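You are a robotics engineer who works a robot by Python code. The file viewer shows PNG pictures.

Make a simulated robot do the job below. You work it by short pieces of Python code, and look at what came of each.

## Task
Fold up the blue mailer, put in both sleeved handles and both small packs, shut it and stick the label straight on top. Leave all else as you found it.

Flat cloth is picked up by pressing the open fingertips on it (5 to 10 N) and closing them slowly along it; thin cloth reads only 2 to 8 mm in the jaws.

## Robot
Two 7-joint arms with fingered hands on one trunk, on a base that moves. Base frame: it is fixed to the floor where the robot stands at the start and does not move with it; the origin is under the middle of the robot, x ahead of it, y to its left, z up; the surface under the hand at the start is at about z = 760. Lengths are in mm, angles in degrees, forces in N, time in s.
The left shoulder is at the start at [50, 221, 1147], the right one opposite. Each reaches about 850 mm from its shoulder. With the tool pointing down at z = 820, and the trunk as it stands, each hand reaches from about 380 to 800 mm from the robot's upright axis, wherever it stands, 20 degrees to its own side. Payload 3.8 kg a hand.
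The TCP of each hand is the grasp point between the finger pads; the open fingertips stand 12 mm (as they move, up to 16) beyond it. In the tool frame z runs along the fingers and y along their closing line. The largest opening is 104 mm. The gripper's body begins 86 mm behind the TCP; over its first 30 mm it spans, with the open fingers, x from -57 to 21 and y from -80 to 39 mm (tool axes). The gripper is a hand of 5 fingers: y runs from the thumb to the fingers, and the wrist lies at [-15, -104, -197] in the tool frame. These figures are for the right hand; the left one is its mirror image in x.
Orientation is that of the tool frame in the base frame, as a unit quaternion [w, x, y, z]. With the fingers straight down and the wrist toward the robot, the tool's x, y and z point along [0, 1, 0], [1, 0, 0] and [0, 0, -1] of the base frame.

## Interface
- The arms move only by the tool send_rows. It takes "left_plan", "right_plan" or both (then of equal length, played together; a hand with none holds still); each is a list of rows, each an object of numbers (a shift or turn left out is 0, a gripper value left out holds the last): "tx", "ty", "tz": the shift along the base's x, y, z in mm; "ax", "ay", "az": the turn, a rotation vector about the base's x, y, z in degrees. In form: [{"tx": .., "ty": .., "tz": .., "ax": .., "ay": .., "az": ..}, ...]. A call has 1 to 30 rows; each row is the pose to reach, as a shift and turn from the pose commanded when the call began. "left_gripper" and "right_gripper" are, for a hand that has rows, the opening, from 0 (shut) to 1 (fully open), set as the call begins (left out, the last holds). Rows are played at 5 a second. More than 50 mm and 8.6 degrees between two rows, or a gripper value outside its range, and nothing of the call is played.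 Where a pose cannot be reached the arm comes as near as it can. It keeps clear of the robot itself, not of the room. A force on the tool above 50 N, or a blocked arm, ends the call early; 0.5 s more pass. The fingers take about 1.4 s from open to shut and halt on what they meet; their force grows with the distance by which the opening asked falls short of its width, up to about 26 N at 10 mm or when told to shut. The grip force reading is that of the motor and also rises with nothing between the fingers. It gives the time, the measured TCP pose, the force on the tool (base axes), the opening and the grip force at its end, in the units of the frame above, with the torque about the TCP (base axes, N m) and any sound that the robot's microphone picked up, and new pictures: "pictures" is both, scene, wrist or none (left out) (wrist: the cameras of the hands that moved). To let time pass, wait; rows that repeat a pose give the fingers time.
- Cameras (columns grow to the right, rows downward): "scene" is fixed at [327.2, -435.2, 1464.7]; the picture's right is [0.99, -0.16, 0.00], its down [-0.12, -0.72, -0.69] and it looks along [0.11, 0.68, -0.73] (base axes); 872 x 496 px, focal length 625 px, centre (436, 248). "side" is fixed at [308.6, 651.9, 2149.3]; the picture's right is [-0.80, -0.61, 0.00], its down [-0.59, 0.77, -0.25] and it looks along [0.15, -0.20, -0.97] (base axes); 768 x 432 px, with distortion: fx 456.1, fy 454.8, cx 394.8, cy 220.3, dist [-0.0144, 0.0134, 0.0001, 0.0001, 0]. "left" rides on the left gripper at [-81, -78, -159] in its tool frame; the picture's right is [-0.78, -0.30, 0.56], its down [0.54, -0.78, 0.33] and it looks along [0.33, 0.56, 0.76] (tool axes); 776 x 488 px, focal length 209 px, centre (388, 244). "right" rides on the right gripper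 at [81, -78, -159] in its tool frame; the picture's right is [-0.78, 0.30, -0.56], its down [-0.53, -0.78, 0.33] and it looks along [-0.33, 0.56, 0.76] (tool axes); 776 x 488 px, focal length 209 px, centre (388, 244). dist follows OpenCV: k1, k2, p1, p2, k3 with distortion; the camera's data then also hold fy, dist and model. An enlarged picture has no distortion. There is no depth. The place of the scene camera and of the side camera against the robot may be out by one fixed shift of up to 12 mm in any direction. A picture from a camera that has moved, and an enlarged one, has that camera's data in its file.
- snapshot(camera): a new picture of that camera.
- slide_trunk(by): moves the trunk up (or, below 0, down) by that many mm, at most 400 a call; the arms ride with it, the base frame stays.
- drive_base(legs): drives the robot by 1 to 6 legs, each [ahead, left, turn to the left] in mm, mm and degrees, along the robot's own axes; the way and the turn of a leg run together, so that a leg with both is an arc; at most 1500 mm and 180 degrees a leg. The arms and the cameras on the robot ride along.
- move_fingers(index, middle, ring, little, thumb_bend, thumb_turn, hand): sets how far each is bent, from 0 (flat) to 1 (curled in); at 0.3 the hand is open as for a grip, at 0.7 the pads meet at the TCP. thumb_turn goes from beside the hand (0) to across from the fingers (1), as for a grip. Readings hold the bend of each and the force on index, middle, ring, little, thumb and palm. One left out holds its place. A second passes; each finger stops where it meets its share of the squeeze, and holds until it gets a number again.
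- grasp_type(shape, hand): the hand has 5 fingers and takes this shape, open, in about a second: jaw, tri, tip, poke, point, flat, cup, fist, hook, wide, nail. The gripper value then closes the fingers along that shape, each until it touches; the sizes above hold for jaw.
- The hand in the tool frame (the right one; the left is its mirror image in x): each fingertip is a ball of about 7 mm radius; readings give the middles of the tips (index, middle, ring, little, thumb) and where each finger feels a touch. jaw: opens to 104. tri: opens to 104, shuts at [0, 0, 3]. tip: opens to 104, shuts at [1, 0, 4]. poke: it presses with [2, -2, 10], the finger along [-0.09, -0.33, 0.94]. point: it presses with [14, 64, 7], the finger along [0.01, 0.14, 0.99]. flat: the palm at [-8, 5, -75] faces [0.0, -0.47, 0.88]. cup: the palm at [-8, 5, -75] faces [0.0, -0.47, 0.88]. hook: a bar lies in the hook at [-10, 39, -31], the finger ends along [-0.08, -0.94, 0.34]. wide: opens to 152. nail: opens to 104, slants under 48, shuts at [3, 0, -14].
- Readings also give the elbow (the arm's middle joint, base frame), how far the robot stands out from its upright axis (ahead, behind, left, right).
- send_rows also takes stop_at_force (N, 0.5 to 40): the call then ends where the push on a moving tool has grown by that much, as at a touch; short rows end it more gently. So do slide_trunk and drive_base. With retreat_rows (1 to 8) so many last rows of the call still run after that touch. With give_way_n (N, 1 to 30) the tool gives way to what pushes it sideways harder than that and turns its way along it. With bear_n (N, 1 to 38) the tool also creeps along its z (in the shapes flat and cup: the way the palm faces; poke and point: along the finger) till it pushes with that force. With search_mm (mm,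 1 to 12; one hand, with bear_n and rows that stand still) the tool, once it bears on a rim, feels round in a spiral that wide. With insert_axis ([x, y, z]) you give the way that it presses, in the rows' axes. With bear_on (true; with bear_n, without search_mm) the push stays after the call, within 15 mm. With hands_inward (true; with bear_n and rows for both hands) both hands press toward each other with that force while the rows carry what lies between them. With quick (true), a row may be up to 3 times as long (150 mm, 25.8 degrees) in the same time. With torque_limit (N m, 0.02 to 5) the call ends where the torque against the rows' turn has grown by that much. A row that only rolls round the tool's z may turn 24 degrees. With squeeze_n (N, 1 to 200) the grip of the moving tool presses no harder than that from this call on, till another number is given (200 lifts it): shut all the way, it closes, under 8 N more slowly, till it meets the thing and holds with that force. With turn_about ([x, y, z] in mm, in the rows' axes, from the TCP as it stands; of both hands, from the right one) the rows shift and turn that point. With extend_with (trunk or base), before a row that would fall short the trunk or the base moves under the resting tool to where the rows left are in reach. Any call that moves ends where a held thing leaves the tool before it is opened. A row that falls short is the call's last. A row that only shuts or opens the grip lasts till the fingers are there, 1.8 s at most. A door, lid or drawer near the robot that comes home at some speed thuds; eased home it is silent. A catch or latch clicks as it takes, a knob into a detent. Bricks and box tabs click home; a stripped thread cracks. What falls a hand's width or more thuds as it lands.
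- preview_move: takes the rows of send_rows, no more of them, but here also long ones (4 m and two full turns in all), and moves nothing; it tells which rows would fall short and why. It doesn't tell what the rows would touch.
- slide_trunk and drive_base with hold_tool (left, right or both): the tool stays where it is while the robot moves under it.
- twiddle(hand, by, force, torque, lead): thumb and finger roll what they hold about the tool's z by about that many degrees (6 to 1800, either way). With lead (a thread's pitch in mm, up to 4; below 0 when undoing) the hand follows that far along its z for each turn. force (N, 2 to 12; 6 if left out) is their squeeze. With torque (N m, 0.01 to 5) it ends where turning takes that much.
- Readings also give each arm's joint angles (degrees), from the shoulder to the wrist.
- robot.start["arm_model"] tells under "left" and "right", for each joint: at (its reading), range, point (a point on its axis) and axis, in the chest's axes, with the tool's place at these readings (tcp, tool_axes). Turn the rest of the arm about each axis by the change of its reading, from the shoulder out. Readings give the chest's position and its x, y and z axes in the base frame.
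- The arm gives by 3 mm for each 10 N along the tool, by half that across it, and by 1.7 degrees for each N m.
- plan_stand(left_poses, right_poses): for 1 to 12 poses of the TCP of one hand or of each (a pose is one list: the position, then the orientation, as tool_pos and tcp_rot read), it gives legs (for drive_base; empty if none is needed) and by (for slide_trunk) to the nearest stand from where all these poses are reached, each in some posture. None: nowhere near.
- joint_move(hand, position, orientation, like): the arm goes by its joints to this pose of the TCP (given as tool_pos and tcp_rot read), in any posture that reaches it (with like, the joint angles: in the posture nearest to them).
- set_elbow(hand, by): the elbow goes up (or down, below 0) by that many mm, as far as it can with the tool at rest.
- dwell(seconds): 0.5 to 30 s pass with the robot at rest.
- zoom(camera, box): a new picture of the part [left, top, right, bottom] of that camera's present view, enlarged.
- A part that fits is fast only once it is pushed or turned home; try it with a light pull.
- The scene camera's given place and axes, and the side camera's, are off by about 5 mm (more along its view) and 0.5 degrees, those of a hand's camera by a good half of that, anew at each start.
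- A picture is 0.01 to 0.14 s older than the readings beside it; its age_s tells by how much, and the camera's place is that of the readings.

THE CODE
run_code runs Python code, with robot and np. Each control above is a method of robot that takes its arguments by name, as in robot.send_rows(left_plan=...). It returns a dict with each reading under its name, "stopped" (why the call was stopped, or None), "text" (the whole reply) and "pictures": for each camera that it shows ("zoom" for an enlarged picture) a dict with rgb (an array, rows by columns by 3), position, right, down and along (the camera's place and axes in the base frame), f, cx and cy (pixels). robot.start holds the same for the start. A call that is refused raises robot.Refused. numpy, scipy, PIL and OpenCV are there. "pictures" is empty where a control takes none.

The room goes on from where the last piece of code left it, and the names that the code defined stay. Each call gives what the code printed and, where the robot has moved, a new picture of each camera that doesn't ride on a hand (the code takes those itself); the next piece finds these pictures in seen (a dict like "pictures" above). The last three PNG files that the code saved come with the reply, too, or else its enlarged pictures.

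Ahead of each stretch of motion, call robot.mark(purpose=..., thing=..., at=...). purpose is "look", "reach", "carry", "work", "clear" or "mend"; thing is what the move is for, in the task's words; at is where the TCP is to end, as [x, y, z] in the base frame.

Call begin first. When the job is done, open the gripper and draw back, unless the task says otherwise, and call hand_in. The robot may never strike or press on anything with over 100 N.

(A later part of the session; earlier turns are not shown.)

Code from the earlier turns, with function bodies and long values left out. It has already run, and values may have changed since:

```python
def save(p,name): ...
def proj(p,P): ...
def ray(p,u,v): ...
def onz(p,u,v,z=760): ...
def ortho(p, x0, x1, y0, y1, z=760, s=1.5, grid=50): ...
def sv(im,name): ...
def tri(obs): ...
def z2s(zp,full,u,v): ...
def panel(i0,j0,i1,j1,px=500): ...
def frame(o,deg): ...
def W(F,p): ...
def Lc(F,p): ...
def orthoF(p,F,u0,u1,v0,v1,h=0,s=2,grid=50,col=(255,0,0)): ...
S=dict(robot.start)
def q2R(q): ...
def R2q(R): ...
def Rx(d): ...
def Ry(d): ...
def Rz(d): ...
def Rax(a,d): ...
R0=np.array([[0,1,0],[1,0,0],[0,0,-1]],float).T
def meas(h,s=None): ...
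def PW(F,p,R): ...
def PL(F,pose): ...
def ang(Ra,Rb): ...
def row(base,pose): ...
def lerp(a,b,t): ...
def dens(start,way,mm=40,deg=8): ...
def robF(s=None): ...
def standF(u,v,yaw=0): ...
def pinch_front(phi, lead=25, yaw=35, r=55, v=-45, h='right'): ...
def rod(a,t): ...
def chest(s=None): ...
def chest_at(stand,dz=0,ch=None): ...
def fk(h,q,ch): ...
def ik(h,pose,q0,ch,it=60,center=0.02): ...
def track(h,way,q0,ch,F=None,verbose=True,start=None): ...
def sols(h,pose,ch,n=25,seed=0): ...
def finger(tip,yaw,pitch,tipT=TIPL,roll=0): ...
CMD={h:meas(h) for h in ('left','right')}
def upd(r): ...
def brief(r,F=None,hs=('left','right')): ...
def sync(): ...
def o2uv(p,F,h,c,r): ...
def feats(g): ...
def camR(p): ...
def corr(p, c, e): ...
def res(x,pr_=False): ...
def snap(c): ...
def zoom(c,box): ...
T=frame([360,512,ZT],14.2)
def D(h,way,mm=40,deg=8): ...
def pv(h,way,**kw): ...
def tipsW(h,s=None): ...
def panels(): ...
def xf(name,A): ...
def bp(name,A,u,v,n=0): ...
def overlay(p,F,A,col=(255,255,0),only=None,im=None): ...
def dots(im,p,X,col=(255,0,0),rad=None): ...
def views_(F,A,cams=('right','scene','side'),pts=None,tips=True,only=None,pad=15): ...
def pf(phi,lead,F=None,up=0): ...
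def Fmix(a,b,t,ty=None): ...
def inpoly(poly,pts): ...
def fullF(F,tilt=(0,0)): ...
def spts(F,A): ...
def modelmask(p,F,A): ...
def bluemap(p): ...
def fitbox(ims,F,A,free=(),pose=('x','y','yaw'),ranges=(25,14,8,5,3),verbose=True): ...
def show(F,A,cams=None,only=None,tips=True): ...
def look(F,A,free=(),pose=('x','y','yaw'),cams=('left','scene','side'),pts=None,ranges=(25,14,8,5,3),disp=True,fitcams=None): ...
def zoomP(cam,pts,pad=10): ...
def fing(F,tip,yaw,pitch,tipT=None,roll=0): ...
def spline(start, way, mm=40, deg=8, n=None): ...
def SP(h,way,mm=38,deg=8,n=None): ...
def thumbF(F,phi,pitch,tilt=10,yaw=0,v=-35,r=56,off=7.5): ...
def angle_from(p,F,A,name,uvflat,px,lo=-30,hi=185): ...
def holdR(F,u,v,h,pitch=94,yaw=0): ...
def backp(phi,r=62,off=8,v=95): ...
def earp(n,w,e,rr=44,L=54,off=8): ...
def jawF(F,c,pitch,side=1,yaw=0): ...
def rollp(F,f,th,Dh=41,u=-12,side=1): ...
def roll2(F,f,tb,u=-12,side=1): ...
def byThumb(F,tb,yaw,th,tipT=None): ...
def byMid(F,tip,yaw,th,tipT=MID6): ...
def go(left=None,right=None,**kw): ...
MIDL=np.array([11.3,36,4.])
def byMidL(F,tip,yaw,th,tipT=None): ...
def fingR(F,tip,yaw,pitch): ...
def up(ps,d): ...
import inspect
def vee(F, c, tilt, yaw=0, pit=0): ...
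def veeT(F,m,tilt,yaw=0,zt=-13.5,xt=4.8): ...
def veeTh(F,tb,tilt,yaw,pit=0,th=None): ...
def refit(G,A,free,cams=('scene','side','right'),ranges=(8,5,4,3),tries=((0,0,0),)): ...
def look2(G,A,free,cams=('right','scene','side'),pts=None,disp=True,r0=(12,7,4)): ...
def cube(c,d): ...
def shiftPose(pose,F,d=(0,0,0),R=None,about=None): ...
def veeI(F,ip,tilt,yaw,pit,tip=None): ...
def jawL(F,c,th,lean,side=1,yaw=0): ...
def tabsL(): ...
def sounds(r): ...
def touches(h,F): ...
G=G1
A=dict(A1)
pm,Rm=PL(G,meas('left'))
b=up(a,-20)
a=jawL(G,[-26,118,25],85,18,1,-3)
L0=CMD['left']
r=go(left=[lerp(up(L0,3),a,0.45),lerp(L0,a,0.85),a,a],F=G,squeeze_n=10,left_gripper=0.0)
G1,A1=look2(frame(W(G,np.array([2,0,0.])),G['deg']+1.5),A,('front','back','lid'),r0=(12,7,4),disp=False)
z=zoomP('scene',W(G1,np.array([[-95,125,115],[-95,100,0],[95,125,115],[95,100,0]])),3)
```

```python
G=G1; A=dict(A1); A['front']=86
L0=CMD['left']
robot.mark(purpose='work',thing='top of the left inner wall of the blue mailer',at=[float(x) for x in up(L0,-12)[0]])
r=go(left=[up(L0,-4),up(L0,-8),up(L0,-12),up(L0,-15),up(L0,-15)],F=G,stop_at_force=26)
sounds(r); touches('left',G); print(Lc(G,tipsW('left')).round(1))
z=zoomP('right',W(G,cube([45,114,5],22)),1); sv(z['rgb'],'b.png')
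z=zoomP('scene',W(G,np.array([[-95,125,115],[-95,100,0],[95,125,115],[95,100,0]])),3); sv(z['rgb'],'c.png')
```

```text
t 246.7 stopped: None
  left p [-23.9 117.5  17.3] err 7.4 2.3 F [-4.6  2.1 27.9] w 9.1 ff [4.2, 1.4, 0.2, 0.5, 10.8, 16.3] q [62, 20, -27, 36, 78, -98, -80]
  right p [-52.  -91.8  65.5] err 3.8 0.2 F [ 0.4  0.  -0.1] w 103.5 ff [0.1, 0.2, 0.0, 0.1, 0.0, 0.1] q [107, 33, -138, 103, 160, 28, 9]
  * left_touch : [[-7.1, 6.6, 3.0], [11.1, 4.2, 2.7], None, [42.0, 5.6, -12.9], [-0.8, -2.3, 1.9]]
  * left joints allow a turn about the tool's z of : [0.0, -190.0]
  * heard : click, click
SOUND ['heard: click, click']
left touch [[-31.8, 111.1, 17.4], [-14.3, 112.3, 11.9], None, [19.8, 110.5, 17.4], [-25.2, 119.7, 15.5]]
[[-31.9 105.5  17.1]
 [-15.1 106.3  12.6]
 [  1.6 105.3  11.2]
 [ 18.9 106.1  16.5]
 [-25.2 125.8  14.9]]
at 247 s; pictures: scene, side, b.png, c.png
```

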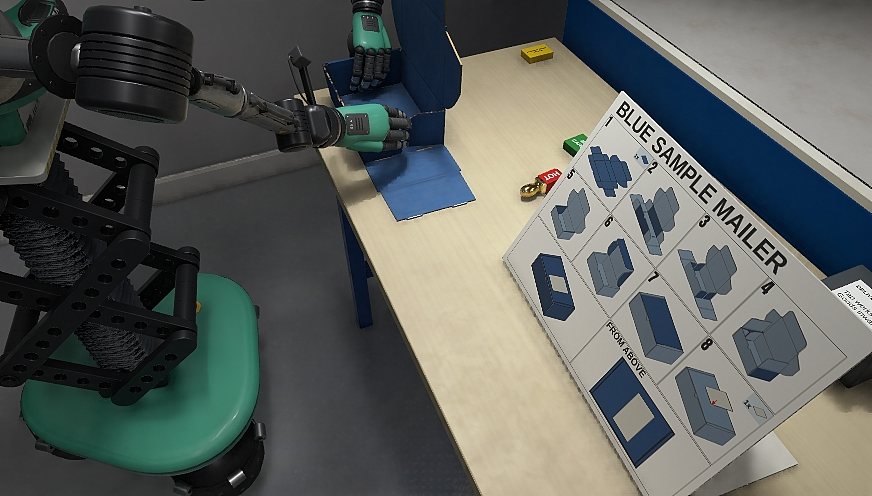

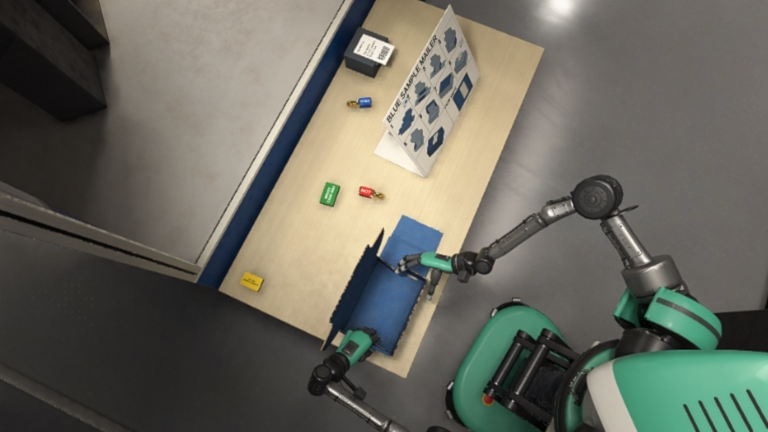

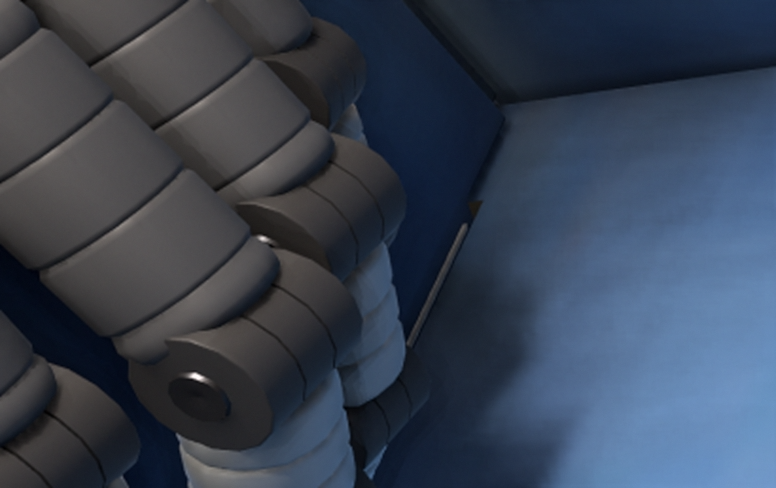

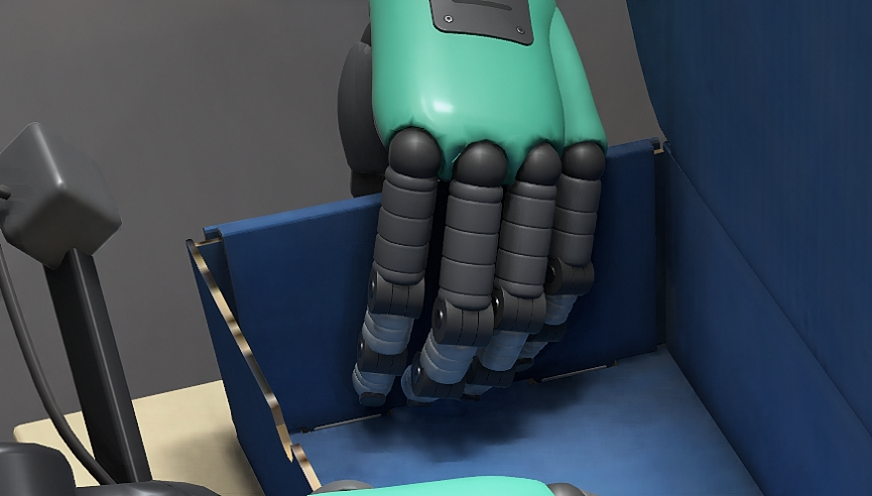

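```python
A.update(topL=90,inL=90,outL=90,eFR=84,eBR=84)
Gn=frame(W(T,np.array([-14,72,0.])),T['deg']-33)
UR=-24
rp=[((318,-30),24),((290,-46),20),((238,-46),20),((233,-5),20),((222,55),21),((196,98),23),((160,120),26),((135,125),28),((112,126),30),((90,119),33),((75,104),42),((69,90),48)]
wR=[rollp(Gn,f,th,41,UR,-1) for f,th in rp]
wR+=[roll2(Gn,(72,45),(129,45),UR,-1)[0],roll2(Gn,(91,34),(129,35),UR,-1)[0],jawL(Gn,[UR,-117,21],85,20,-1)]
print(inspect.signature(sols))
ss=sols('right',wR[2],chest())
for s in ss[:8]: print(s if not isinstance(s,tuple) else [np.round(x) if hasattr(x,'__len__') and len(np.shape(x))==1 else (round(x,1) if np.isscalar(x) else '') for x in s])
for w in wR[:6]:
    p,R=PL(T,w); print('T',[(p+R@np.array(t)).round().tolist() for t in ([6,41,4],[-11,41,4],[-43,40,-15],[0,-41,3])])
```

```text
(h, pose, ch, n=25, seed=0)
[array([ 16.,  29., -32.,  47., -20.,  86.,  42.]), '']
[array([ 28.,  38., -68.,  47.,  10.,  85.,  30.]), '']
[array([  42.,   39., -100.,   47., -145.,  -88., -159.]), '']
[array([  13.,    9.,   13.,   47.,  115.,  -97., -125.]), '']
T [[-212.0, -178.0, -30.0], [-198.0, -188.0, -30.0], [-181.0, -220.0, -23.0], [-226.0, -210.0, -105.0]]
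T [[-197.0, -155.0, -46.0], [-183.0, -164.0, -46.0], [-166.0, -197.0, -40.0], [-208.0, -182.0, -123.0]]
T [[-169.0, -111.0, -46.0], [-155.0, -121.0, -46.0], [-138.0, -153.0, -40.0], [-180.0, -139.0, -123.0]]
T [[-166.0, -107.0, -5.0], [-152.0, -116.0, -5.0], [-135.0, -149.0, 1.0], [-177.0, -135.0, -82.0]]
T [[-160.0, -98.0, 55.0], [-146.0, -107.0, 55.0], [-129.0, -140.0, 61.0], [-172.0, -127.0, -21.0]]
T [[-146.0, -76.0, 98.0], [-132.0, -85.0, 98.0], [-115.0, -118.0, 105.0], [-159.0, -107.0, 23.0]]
at 247 s; pictures: none, as the robot has not moved
```

```python
Gn=frame(W(T,np.array([-8,72,0.])),T['deg']-32)
def rollR(F):
    w=[rollp(F,f,th,41,UR,-1) for f,th in rp]
    return w
wR=rollR(Gn)+[roll2(Gn,(72,45),(129,45),UR,-1)[0],roll2(Gn,(91,34),(129,35),UR,-1)[0],jawL(Gn,[UR,-117,21],85,20,-1)]
r0=up(CMD['right'],48)
pre1=rollp(Gn,(330,150),34,41,UR+20,-1); pre2=rollp(Gn,(335,40),27,41,UR,-1)
mid=lerp(r0,pre1,0.5)
wayR=[r0,mid,pre1,pre2]
o,wst=track('right',wayR+wR,S['right_joint angles'],chest(),T)
r=pv('right',wayR+wR)
pm,Rm=PL(G,meas('left')); print(pm.round(1))
Lt=jawL(Gn,[-25,117,24],86,6,1,-3)
o,wst=track('left',[lerp(CMD['left'],Lt,0.5),Lt],S['left_joint angles'],chest(),T)
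```

```text
[ 120   30 -145  108  162   27   16] err 0 0 worst 0 elbow [-314. -304.  458.] wrist [-156. -134.  225.]
[  80   75 -108  115   62   21   39] err 0 0 worst 0 elbow [-495. -418.  343.] wrist [-251. -278.  172.]
[ 62  87 -95 100  19  64  42] err 0 0 worst 0 elbow [-556. -422.  356.] wrist [-305. -424.  142.]
[ 43  69 -91  77  24  79  28] err 0 0 worst 0 elbow [-508. -401.  274.] wrist [-323. -415.    2.]
[ 36  51 -86  53  23  88  28] err 0 0 worst 0 elbow [-477. -351.  201.] wrist [-313. -399.  -81.]
[ 35  39 -83  39  21  94  29] err 0 0 worst 0 elbow [-456. -311.  167.] wrist [-296. -372. -114.]
[ 35  36 -78  42  18  87  29] err 0 0 worst 0 elbow [-448. -298.  161.] wrist [-268. -328. -114.]
[ 33  46 -75  60  17  78  29] err 0 0 worst 0 elbow [-471. -335.  184.] wrist [-266. -323.  -73.]
[ 33  56 -71  79  18  68  31] err 0 0 worst 0 elbow [-493. -369.  219.] wrist [-260. -315.   -9.]
[ 34  61 -69  91  18  57  33] err 0 0 worst 0 elbow [-498. -382.  238.] wrist [-248. -295.   43.]
[ 37  60 -68  97  16  47  36] err 0 0 worst 0 elbow [-490. -383.  242.] wrist [-230. -266.   77.]
[ 39  58 -68  99  14  42  38] err 0 0 worst 0 elbow [-480. -379.  239.] wrist [-218. -246.   91.]
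[ 41  56 -69  99  13  37  40] err 0 0 worst 0 elbow [-469. -374.  235.] wrist [-206. -228.  101.]
[ 44  54 -70  99  10  32  42] err 0 0 worst 0 elbow [-455. -367.  232.] wrist [-195. -210.  107.]
[ 53  54 -78 102   4  23  51] err 0 0 worst 0 elbow [-438. -372.  250.] wrist [-186. -196.  131.]
[ 60  54 -85 103  -1  17  58] err 0 0 worst 0 elbow [-423. -373.  266.] wrist [-181. -188.  142.]
[ 121   22 -145  103  -26    6  129] err 0 0 worst 0 elbow [-295. -268.  473.] wrist [-129. -104.  240.]
[ 120   23 -145  103  -30    5  131] err 0 0 worst 0 elbow [-296. -275.  465.] wrist [-133. -112.  230.]
[  98   35 -123   87  -30   31  127] err 0 0 worst 0 elbow [-314. -320.  370.] wrist [ -88. -159.  192.]
right hand would fall short: row 17 (row 17: joint 3 at its end (1 is at the shoulder); short by 1.0 mm and 3.0 degrees; another posture of the arm reaches the last pose; with extend_with the robot looks for a place from which the rows are in reach)
[-23.9 117.5  17.3]
[  69   17  -37   27   80 -100  -96] err 0 0 worst 0 elbow [-192.  324.  265.] wrist [127. 286. 195.]
[  71   16  -44   28   83 -102 -107] err 0 0 worst 0 elbow [-189.  320.  273.] wrist [130. 262. 210.]
at 247 s; pictures: scene, side
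```

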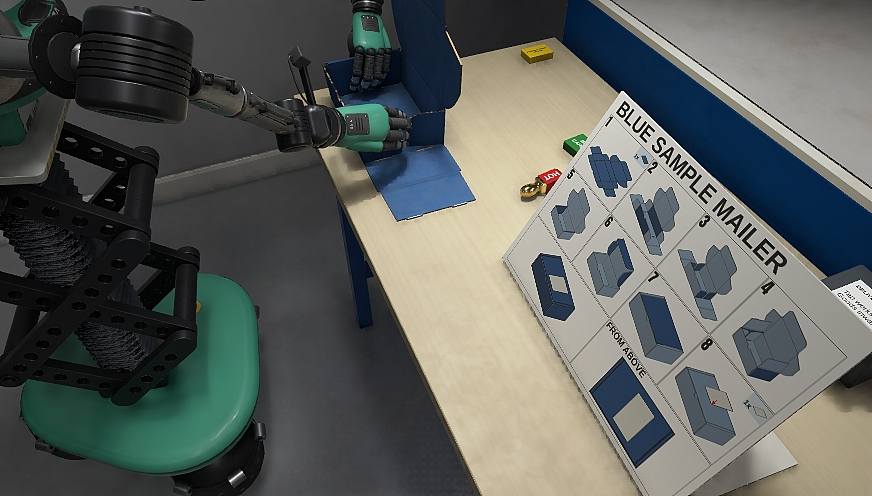

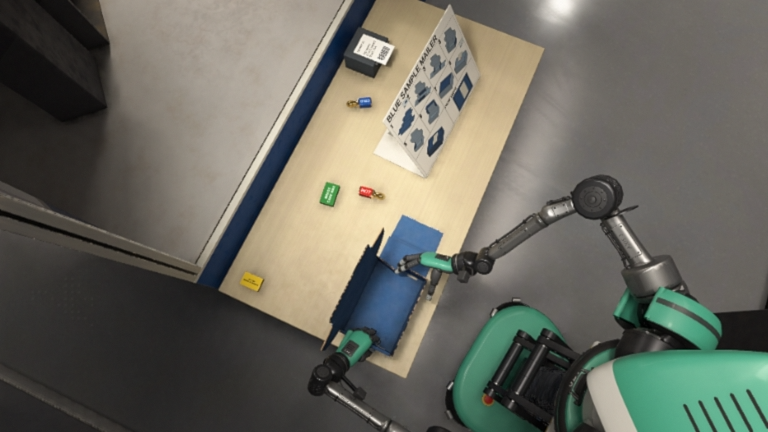

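```python
robot.mark(purpose='reach',thing='right side flap of the blue mailer',at=[float(x) for x in pre1[0]])
r0=shiftPose(CMD['right'],G,[-4,-8,45])
pR=SP('right',[r0,up(lerp(r0,pre1,0.5),15),pre1],42,8.3); print(len(pR))
L1=shiftPose(CMD['left'],G,[0,0,16])
pL=[lerp(CMD['left'],L1,min(1,(i+1)/2)) for i in range(len(pR))]
r=go(left=pL,right=pR,F=G,right_gripper=0.66,squeeze_n=20)
sounds(r)
Lt=jawL(Gn,[-26,116.5,28],88,2,1,-3)
robot.mark(purpose='carry',thing='blue mailer',at=[float(x) for x in Lt[0]])
if not r.get('stopped'):
    r=go(left=D('left',[Lt],30,5),F=Gn); sounds(r)
BQ=np.array([[-110,150,0],[110,150,0],[-110,-290,0],[110,-290,0],[90,180,200],[90,-180,200]])
G1,A1=look2(Gn,A,('front','back','lid'),cams=('scene','side'),pts=BQ,r0=(20,12,7,4))
```

```text
11
t 249.6 stopped: None
  left p [-29.6 116.5  22.2] err 7.8 3.0 F [-0.5 -1.   3.6] w 8.4 ff [10.7, 4.4, 1.1, 0.2, 16.6, 5.4] q [61, 21, -27, 39, 80, -100, -76]
  right p [-234.9 -313.8  117.7] err 1.4 0.2 F [-0.1 -0.1 -0.2] w 69.0 ff [0.0, 0.0, 0.1, 0.0, 0.0, 0.0] q [97, 87, -130, 101, 20, 64, 41]
  * left_touch : [[-5.1, 8.7, 3.3], [9.4, 6.1, 2.5], [26.5, 4.6, -0.9], None, [-1.0, -1.9, 2.2]]
  * left joints allow a turn about the tool's z of : [10.0, -190.0]
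  * right joints allow a turn about the tool's z of : [270.0, -360.0]
SOUND []
t 252.2 stopped: None
  left p [-33.1 111.7  23.6] err 9.6 3.8 F [-0.5 -0.4  0.2] w 8.4 ff [11.7, 3.3, 0.3, 0.1, 15.4, 0.0] q [61, 20, -32, 46, 76, -104, -99]
  right p [  -3.5 -353.9  117.4] err 2.5 0.3 F [-0.6  0.8  0.2] w 69.0 ff [0.0, 0.0, 0.1, 0.0, 0.0, 0.0] q [97, 87, -131, 101, 21, 64, 41]
  * left_touch : [[-6.4, 8.3, 4.1], [9.7, 5.6, 2.9], [26.1, 3.4, -1.5], None, [-0.3, -2.2, 1.2]]
  * left joints allow a turn about the tool's z of : [20.0, -230.0]
SOUND []
fit T [-1.2 64.3  0. ] yaw -22.8 {'front': 82.7, 'back': 89.6, 'lid': -0.9} n 391 med 0.42 inl 0.76
at 252 s; pictures: scene, side, a.png, b.png
```

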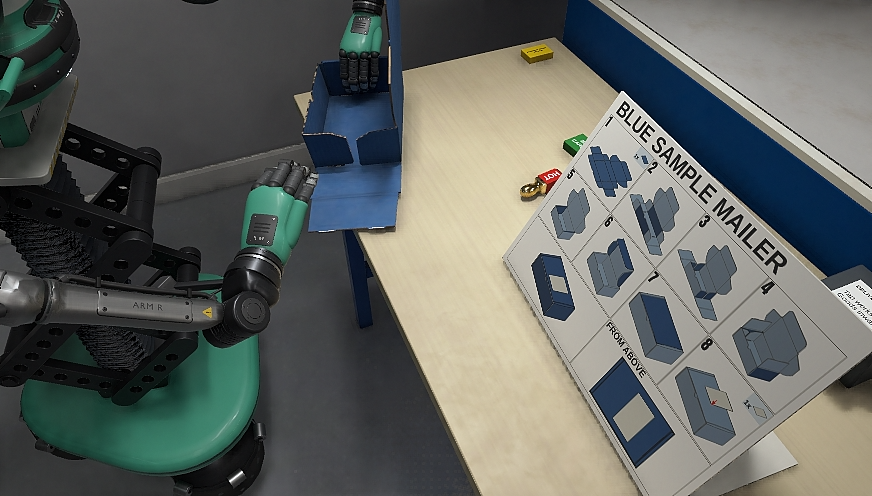

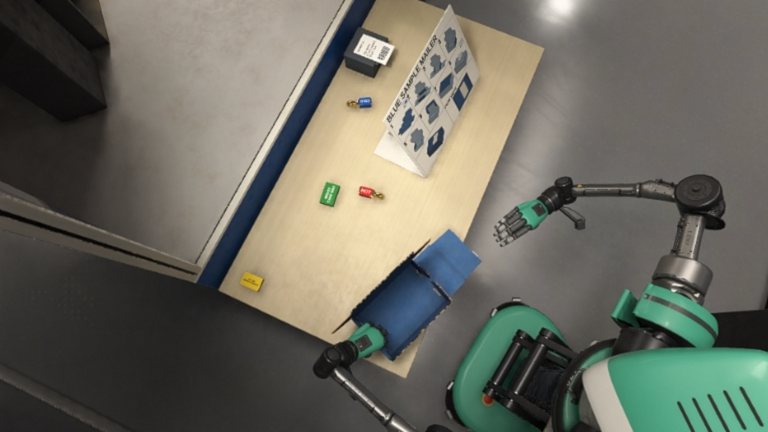

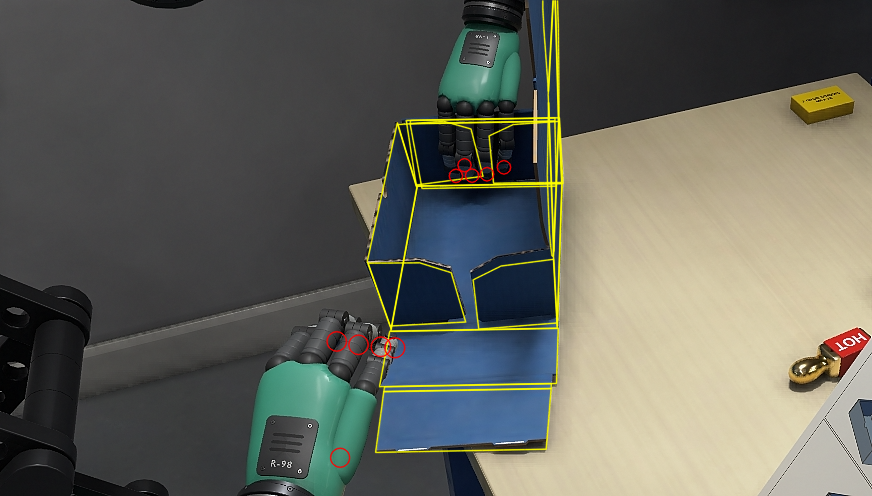

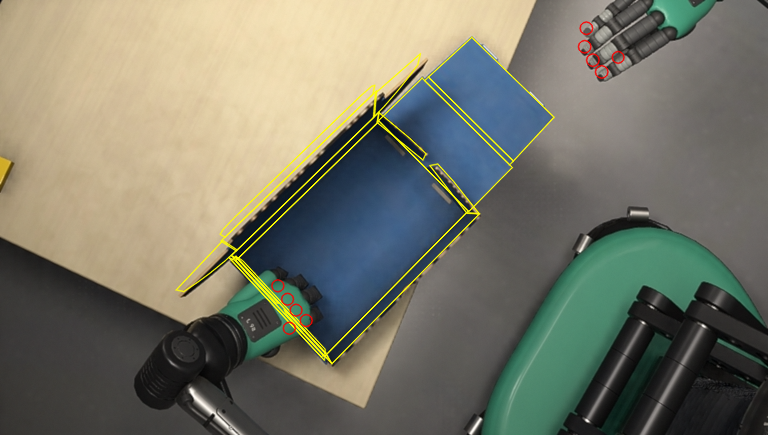

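```python
sync()
pm=Lc(G1,meas('left')[0]); print(pm.round(1))
Lt=shiftPose(CMD['left'],G1,[2,3,-1.5],Rz(-11.5)@Ry(5),pm)
r=go(left=D('left',[Lt],30,4),F=Gn); sounds(r)
G1,A1=look2(Gn,A,('front','back','lid'),cams=('scene','side'),pts=BQ,r0=(20,12,7,4))
print(Lc(G1,tipsW('left')).round(1))
```

```text
[-24.1 120.   23.6]
t 253.5 stopped: None
  left p [-32.3 113.6  21.7] err 1.5 2.2 F [0.1 0.7 0. ] w 7.3 ff [11.7, 3.3, 1.2, 0.4, 16.3, 0.1] q [76, 10, -40, 15, 72, -107, -117]
  right p [  -3.6 -354.1  117.1] err 0.4 0.0 F [-0.4 -0.  -0.3] w 69.0 ff [0.0, 0.0, 0.0, 0.1, 0.0, 0.1] q [96, 86, -131, 100, 21, 64, 40]
  * left_touch : [[-8.0, 7.9, 4.4], [9.6, 5.9, 2.5], [25.8, 3.9, -1.3], [41.7, 2.9, -12.9], [-0.6, -1.1, 2.0]]
  * left joints allow a turn about the tool's z of : [0.0, -190.0]
SOUND []
fit T [-26.1  75.8   0. ] yaw -35.4 {'front': 85.7, 'back': 86.7, 'lid': 3.1} n 384 med 0.34 inl 0.78
[[-30.1 108.5  19.5]
 [-13.2 107.2  18.1]
 [  2.8 106.6  19.2]
 [ 20.3 106.8  28.7]
 [-21.8 126.3  19.4]]
at 254 s; pictures: scene, side, a.png, b.png
```

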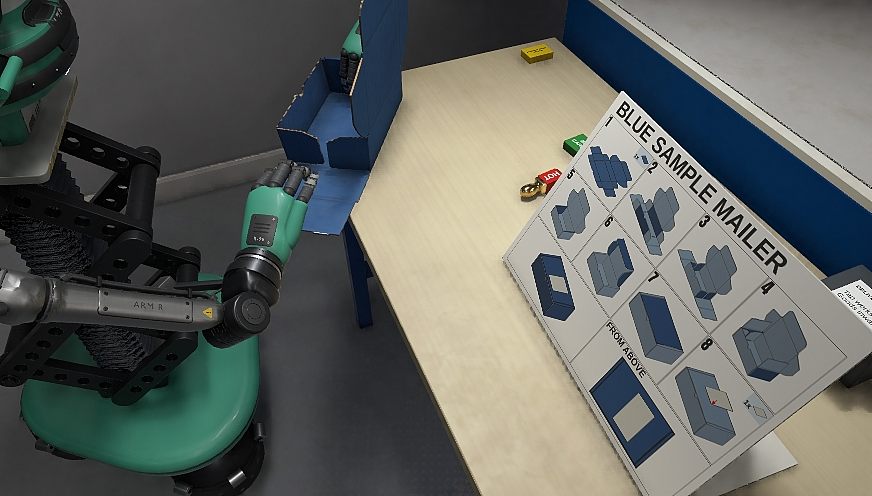

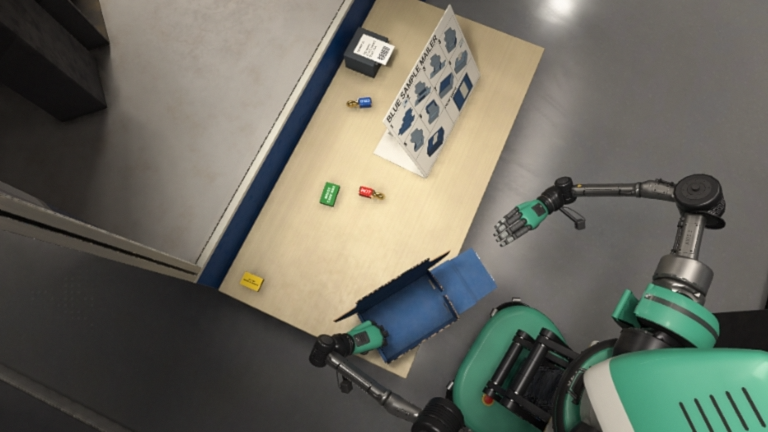

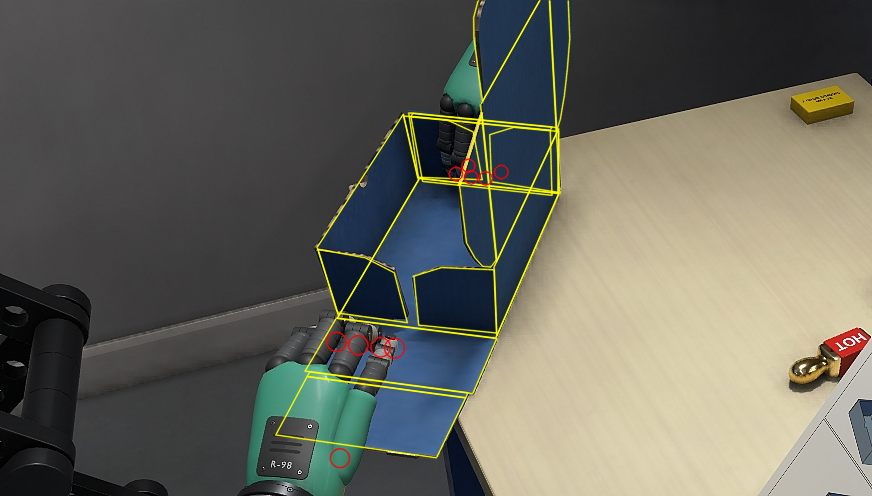

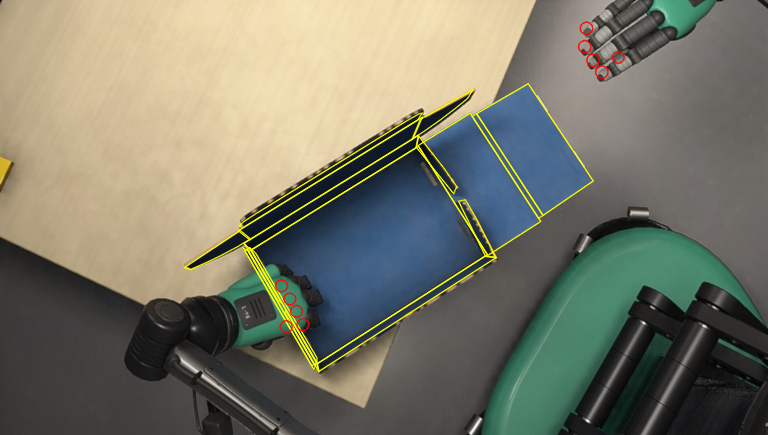

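```python
G=G1; A=dict(A1); UR=-16
print(MIDL)
l1=shiftPose(CMD['left'],G,[-3,-3,40]); l2=jawL(G,[-38,104,100],90,0,1,8)
l3=PW(G,np.array([-62,65,105.]),Rz(-42)@R0); l4=byMidL(G,[-24,49,88],0,94); l5=byMidL(G,[-24,49,20],0,94)
wayL=[l1,l2,l3,l4,l5]
o,wst=track('left',wayL,S['left_joint angles'],chest(),T); pv('left',wayL)
wR=rollR(G)
pre2=rollp(G,(335,40),27,41,UR,-1)
cl=[roll2(G,(72,45),(129,45),UR,-1)[0],roll2(G,(91,34),(129,35),UR,-1)[0],jawL(G,[-24,-117,21],85,20,-1)]
o,wst=track('right',[pre2]+wR+cl,S['right_joint angles'],chest(),T); r=pv('right',[pre2]+wR+cl)
```

```text
[11.3 36.   4. ]
[  75   14  -43   27   78 -112 -110] err 0 0 worst 0 elbow [-180.  305.  289.] wrist [139. 239. 245.]
[ 60  36 -42  74  91 -96 -80] err 0 0 worst 0 elbow [-224.  420.  250.] wrist [ 65. 268. 297.]
[ 49  53 -43 106  83 -68 -30] err 0 0 worst 0 elbow [-280.  498.  254.] wrist [-47. 270. 302.]
[ 50  52 -51 120  48 -72  31] err 0 0 worst 0 elbow [-276.  490.  248.] wrist [-118.  206.  299.]
[ 45  51 -56 115  41 -64  31] err 0 0 worst 0 elbow [-288.  488.  231.] wrist [-118.  206.  231.]
every row is in reach
[  49   73 -103   85   32   77   18] err 0 0 worst 0 elbow [-516. -409.  293.] wrist [-363. -397.    2.]
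[ 37  56 -94  63  31  85  19] err 0 0 worst 0 elbow [-490. -368.  218.] wrist [-352. -381.  -81.]
[ 34  46 -90  52  29  90  20] err 0 0 worst 0 elbow [-475. -335.  183.] wrist [-333. -355. -114.]
[ 33  42 -84  54  25  83  21] err 0 0 worst 0 elbow [-468. -321.  171.] wrist [-303. -312. -114.]
[ 31  50 -79  69  24  75  21] err 0 0 worst 0 elbow [-487. -350.  195.] wrist [-300. -308.  -73.]
[ 31  60 -75  87  25  65  22] err 0 0 worst 0 elbow [-506. -379.  231.] wrist [-295. -300.   -9.]
[ 33  64 -72  98  25  55  23] err 0 0 worst 0 elbow [-511. -391.  251.] wrist [-281. -281.   43.]
[ 35  64 -70 104  24  45  25] err 0 0 worst 0 elbow [-504. -391.  253.] wrist [-261. -253.   77.]
[ 37  62 -70 105  23  39  27] err 0 0 worst 0 elbow [-494. -387.  247.] wrist [-248. -234.   91.]
[ 39  59 -70 106  22  33  28] err 0 0 worst 0 elbow [-483. -381.  241.] wrist [-235. -216.  101.]
[ 41  57 -71 105  20  28  30] err 0 0 worst 0 elbow [-469. -375.  236.] wrist [-223. -199.  107.]
[ 50  57 -77 108  16  17  38] err 0 0 worst 0 elbow [-452. -378.  251.] wrist [-214. -186.  131.]
[ 57  56 -84 109  12  12  44] err 0 0 worst 0 elbow [-437. -380.  265.] wrist [-208. -178.  142.]
[ 123   23 -145  108   73   -4   33] err 0 0 worst 0 elbow [-297. -274.  477.] wrist [-151.  -98.  240.]
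[ 117   29 -140  108   75   -9   25] err 0 0 worst 0 elbow [-305. -299.  451.] wrist [-156. -105.  230.]
[ 80  44 -99  96 113 -35 -26] err 0 0 worst 0 elbow [-354. -349.  310.] wrist [-120. -150.  192.]
every row is in reach
at 254 s; pictures: scene, side
```

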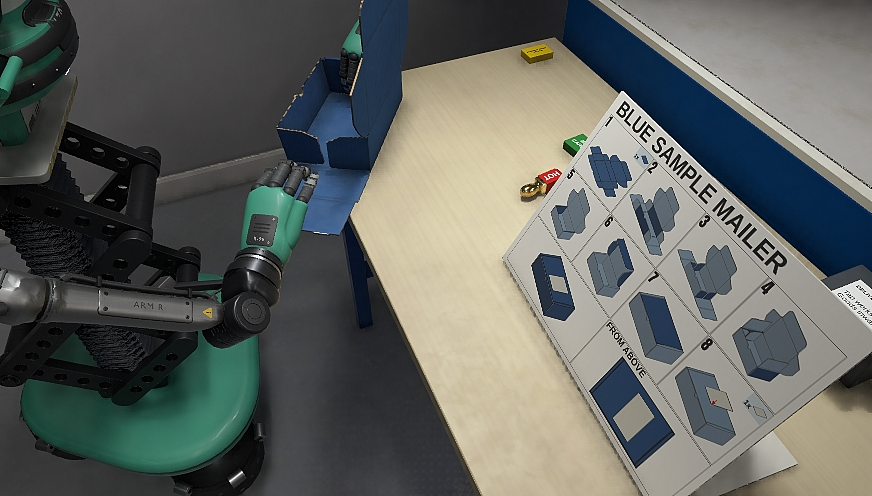

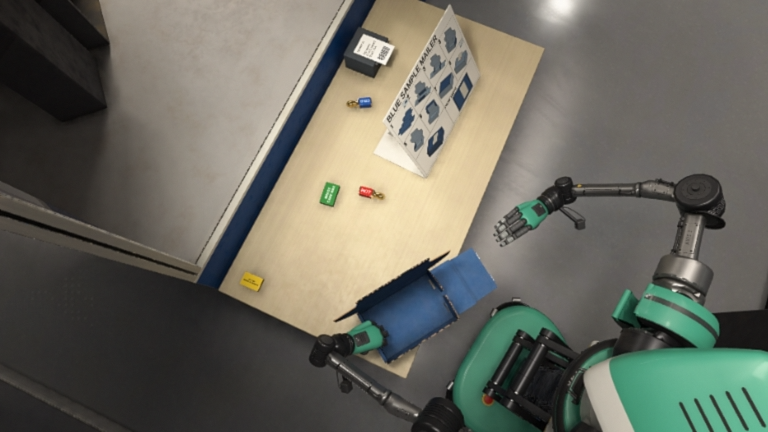

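```python
ML=np.array([11.,59,4])
l4=byMidL(G,[-21,49,92],0,94,ML); l5=byMidL(G,[-21,49,45],0,94,ML); l6=byMidL(G,[-21,49,18],0,94,ML)
l3=PW(G,np.array([-66,66,108.]),Rz(-42)@R0)
pL=[CMD['left']]+SP('left',[l1,l2,l3,l4,l5,l6],44,8.3); print(len(pL))
pR=SP('right',[pre2,wR[0],wR[1]],30,8,len(pL))
robot.mark(purpose='reach',thing='floor and right side flap of the blue mailer',at=[float(x) for x in wR[1][0]])
r=go(left=pL,right=pR,F=G,left_gripper=1.0,right_gripper=0.66); sounds(r)
G1,A1=look2(G,A,('front','back','lid'),cams=('scene','side','left'),pts=BQ,r0=(12,7,4))
print(Lc(G1,tipsW('left')).round(1)); print(Lc(G1,tipsW('right')).round(1))
```

```text
16
t 257.4 stopped: None
  left p [-81.6  36.9  24. ] err 3.1 2.3 F [-0.2  1.   0. ] w 94.1 ff [0.2, 0.0, 0.0, 0.1, 0.1, 0.1] q [23, 40, -32, 120, 30, -75, 20]
  right p [ -16.6 -307.7  -80.6] err 2.6 0.3 F [0.  0.  0.3] w 69.0 ff [0.0, 0.0, 0.1, 0.1, 0.0, 0.0] q [48, 45, -118, 54, 48, 95, 13]
  * left joints allow a turn about the tool's z of : [200.0, -90.0]
  * right joints allow a turn about the tool's z of : [160.0, -170.0]
SOUND []
fit T [-39.   83.6   0. ] yaw -31.5 {'front': 86.3, 'back': 86.5, 'lid': 3.0} n 560 med 0.73 inl 0.72
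[[  -5.3   34.1   17.7]
 [  -5.    50.9   16.9]
 [  -3.    67.9   19.8]
 [  -4.8   83.3   38.6]
 [-122.9   44.7   26.9]]
[[ -27.4 -287.2  -42. ]
 [ -11.2 -288.7  -42.9]
 [   5.9 -291.9  -41.9]
 [  19.8 -306.5  -34.8]
 [ -24.  -317.2 -121.5]]
at 258 s; pictures: scene, side, a.png, b.png, c.png
```

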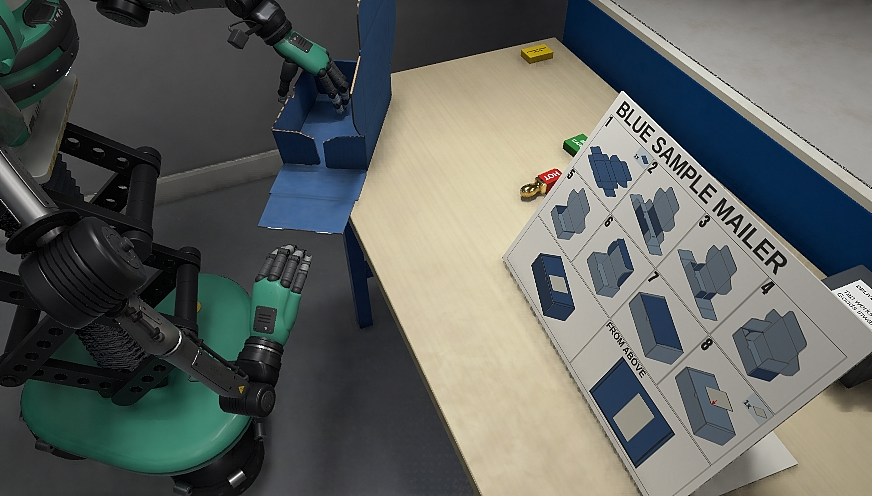

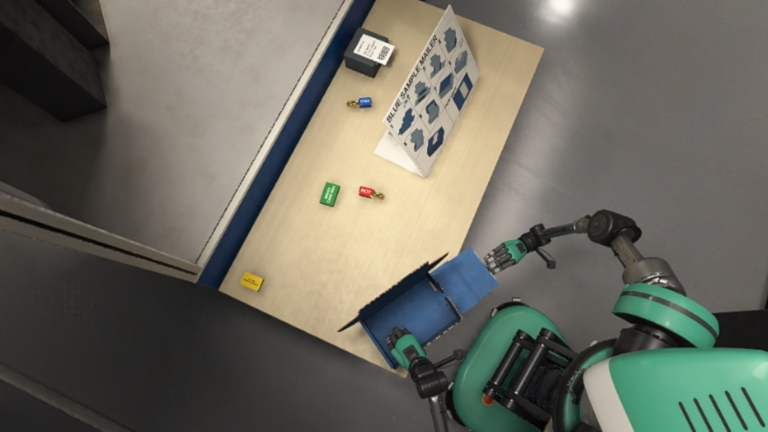

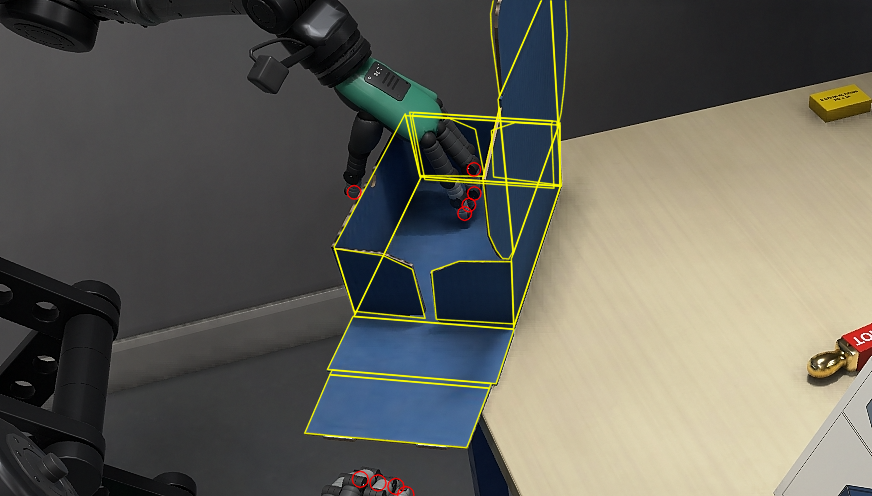

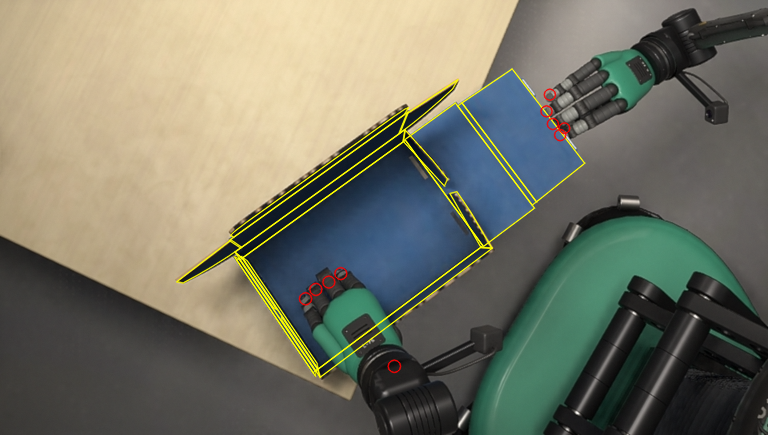

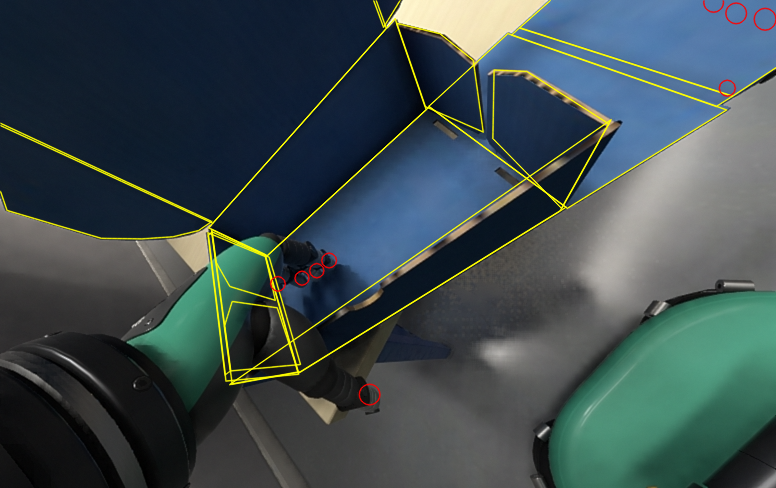

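```python
G=G1; A=dict(A1); sync()
wR=rollR(G)
lp=byMidL(G,[-12,50,9],0,94,ML); lp2=byMidL(G,[-12,50,0],0,94,ML)
robot.mark(purpose='work',thing='right side wall of the blue mailer',at=[float(x) for x in wR[6][0]])
r=go(left=[lp,lerp(lp,lp2,0.5),lp2],right=[lerp(CMD['right'],wR[2],0.5),wR[2],lerp(wR[2],wR[3],0.5)],F=G); touches('left',G)
if not r.get('stopped') and S['left_force'][2]>6:
    r=go(right=SP('right',wR[3:7],30,8),F=G); sounds(r); touches('right',G)
A.update(outR=65,topR=20,inR=20)
G1,A1=look2(G,A,('front','back','lid'),cams=('scene','side','left'),pts=BQ,r0=(12,7,4))
print(Lc(G1,tipsW('right')).round(1))
```

```text
t 258.6 stopped: None
  left p [-67.9  38.8  15.2] err 7.6 1.0 F [-2.1  0.5  9.4] w 94.0 ff [0.1, 9.2, 0.0, 0.0, 0.0, 0.0] q [20, 40, -31, 120, 28, -73, 23]
  right p [ -16.2 -256.5  -62.5] err 3.2 0.4 F [ 0.5 -0.7  0.5] w 68.9 ff [0.1, 0.2, 0.1, 0.0, 0.0, 0.1] q [54, 43, -120, 59, 47, 89, 14]
  * left_touch : [None, [8.9, 60.4, 11.0], None, None, None]
  * left joints allow a turn about the tool's z of : [200.0, -90.0]
  * right joints allow a turn about the tool's z of : [150.0, -170.0]
left touch [None, [-8.2, 47.7, 1.1], None, None, None]
t 260.4 stopped: None
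  left p [-67.5  38.7  15. ] err 7.6 1.3 F [-3.4  0.2  9.4] w 95.0 ff [0.0, 8.8, 0.1, 0.0, 0.0, 0.0] q [19, 40, -31, 121, 28, -72, 23]
  right p [ -16.4 -184.7   81.5] err 4.6 0.4 F [-0.2 -0.4  0.4] w 67.2 ff [0.7, 0.0, 0.1, 0.0, 0.0, 0.0] q [75, 63, -117, 102, 44, 56, 14]
  * left_touch : [None, [7.9, 63.3, 10.6], None, None, None]
  * right_touch : [[9.7, 43.7, 11.3], None, None, None, None]
  * right joints allow a turn about the tool's z of : [110.0, -220.0]
SOUND []
right touch [[-25.9, -155.3, 115.8], None, None, None, None]
fit T [-35.5  81.6   0. ] yaw -30.9 {'front': 86.7, 'back': 86.3, 'lid': 3.3} n 455 med 0.74 inl 0.68
[[ -28.3 -162.9  116.9]
 [ -11.3 -162.5  117.8]
 [   5.8 -165.2  118.2]
 [  20.5 -178.2  126.6]
 [ -23.1 -200.7   42.2]]
at 261 s; pictures: scene, side, a.png, b.png, c.png
```

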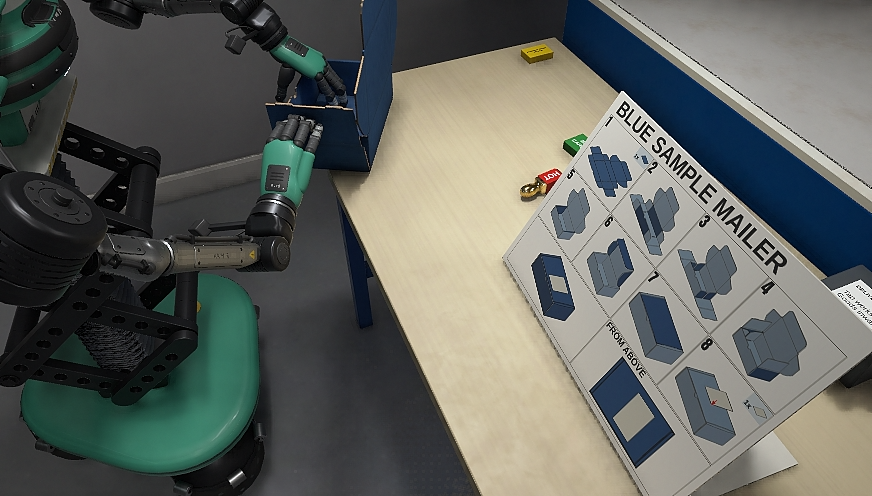

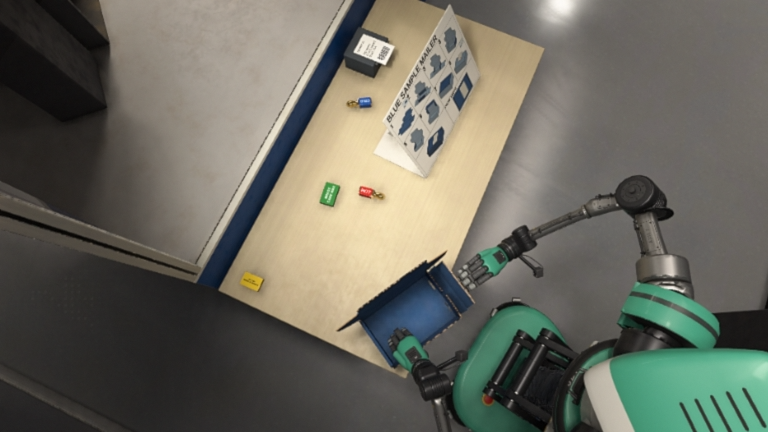

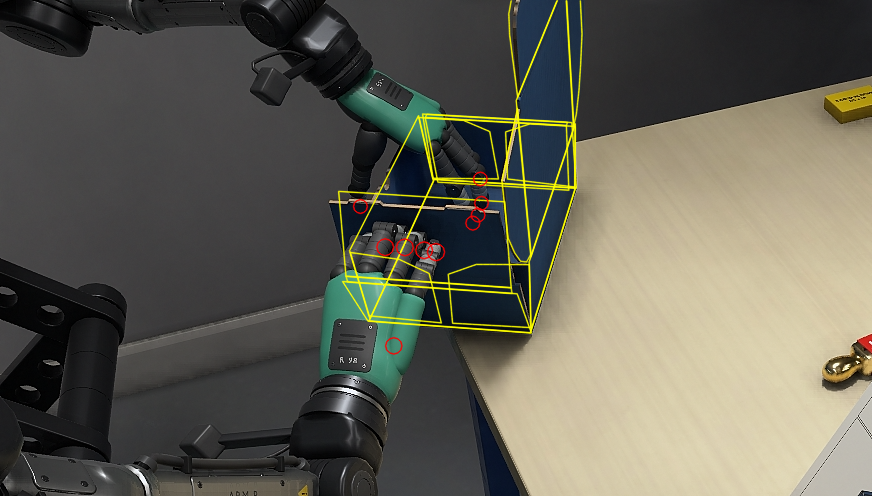

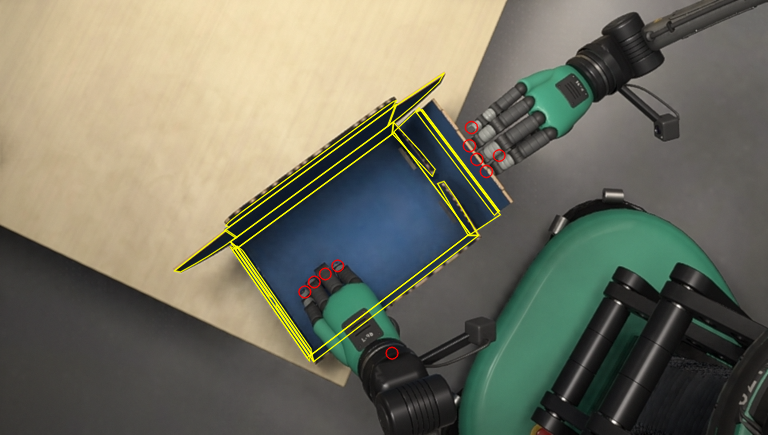

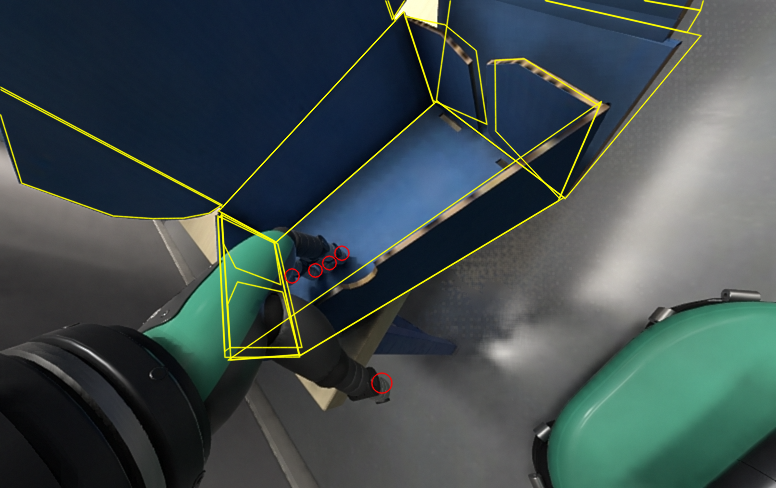

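```python
G=G1; A=dict(A1)
errR=Lc(G,meas('right')[0])-Lc(G,CMD['right'][0]); print(errR.round(1))
wR=[shiftPose(w,G,-0.5*errR) for w in rollR(G)]
r=go(right=SP('right',wR[7:],22,6),F=G); sounds(r); touches('right',G)
A.update(outR=90,topR=50,inR=45)
G1,A1=look2(G,A,('front','back','lid'),cams=('scene','side','left'),pts=BQ,r0=(12,7,4))
print(Lc(G1,tipsW('right')).round(1))
```

```text
[-0.4 -3.1 -3.4]
t 264.4 stopped: None
  left p [-71.8  39.8  15.2] err 7.5 1.4 F [-0.7  0.4  8.3] w 95.0 ff [0.0, 8.2, 0.0, 0.0, 0.1, 0.0] q [20, 40, -31, 120, 28, -72, 23]
  right p [ -15.9 -103.    66.3] err 2.6 0.4 F [0.7 0.  2.2] w 70.5 ff [1.1, 0.8, 0.0, 0.0, 0.0, 0.0] q [86, 54, -117, 107, 49, 22, 17]
  * left_touch : [None, [7.9, 62.4, 11.7], None, None, None]
  * right_touch : [[6.0, 39.3, 9.2], [-9.9, 41.5, 11.1], None, None, None]
  * right joints allow a turn about the tool's z of : [10.0, -260.0]
SOUND []
right touch [[-21.8, -67.6, 85.8], [-5.9, -64.8, 85.9], None, None, None]
fit T [-35.7  81.4   0. ] yaw -30.9 {'front': 86.6, 'back': 86.3, 'lid': 3.1} n 518 med 0.73 inl 0.69
[[ -21.   -68.4   91.8]
 [  -5.6  -69.    92.5]
 [  11.9  -70.7   93. ]
 [  26.7  -79.5  105.7]
 [ -16.5 -132.3   35.8]]
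at 265 s; pictures: scene, side, a.png, b.png, c.png
```

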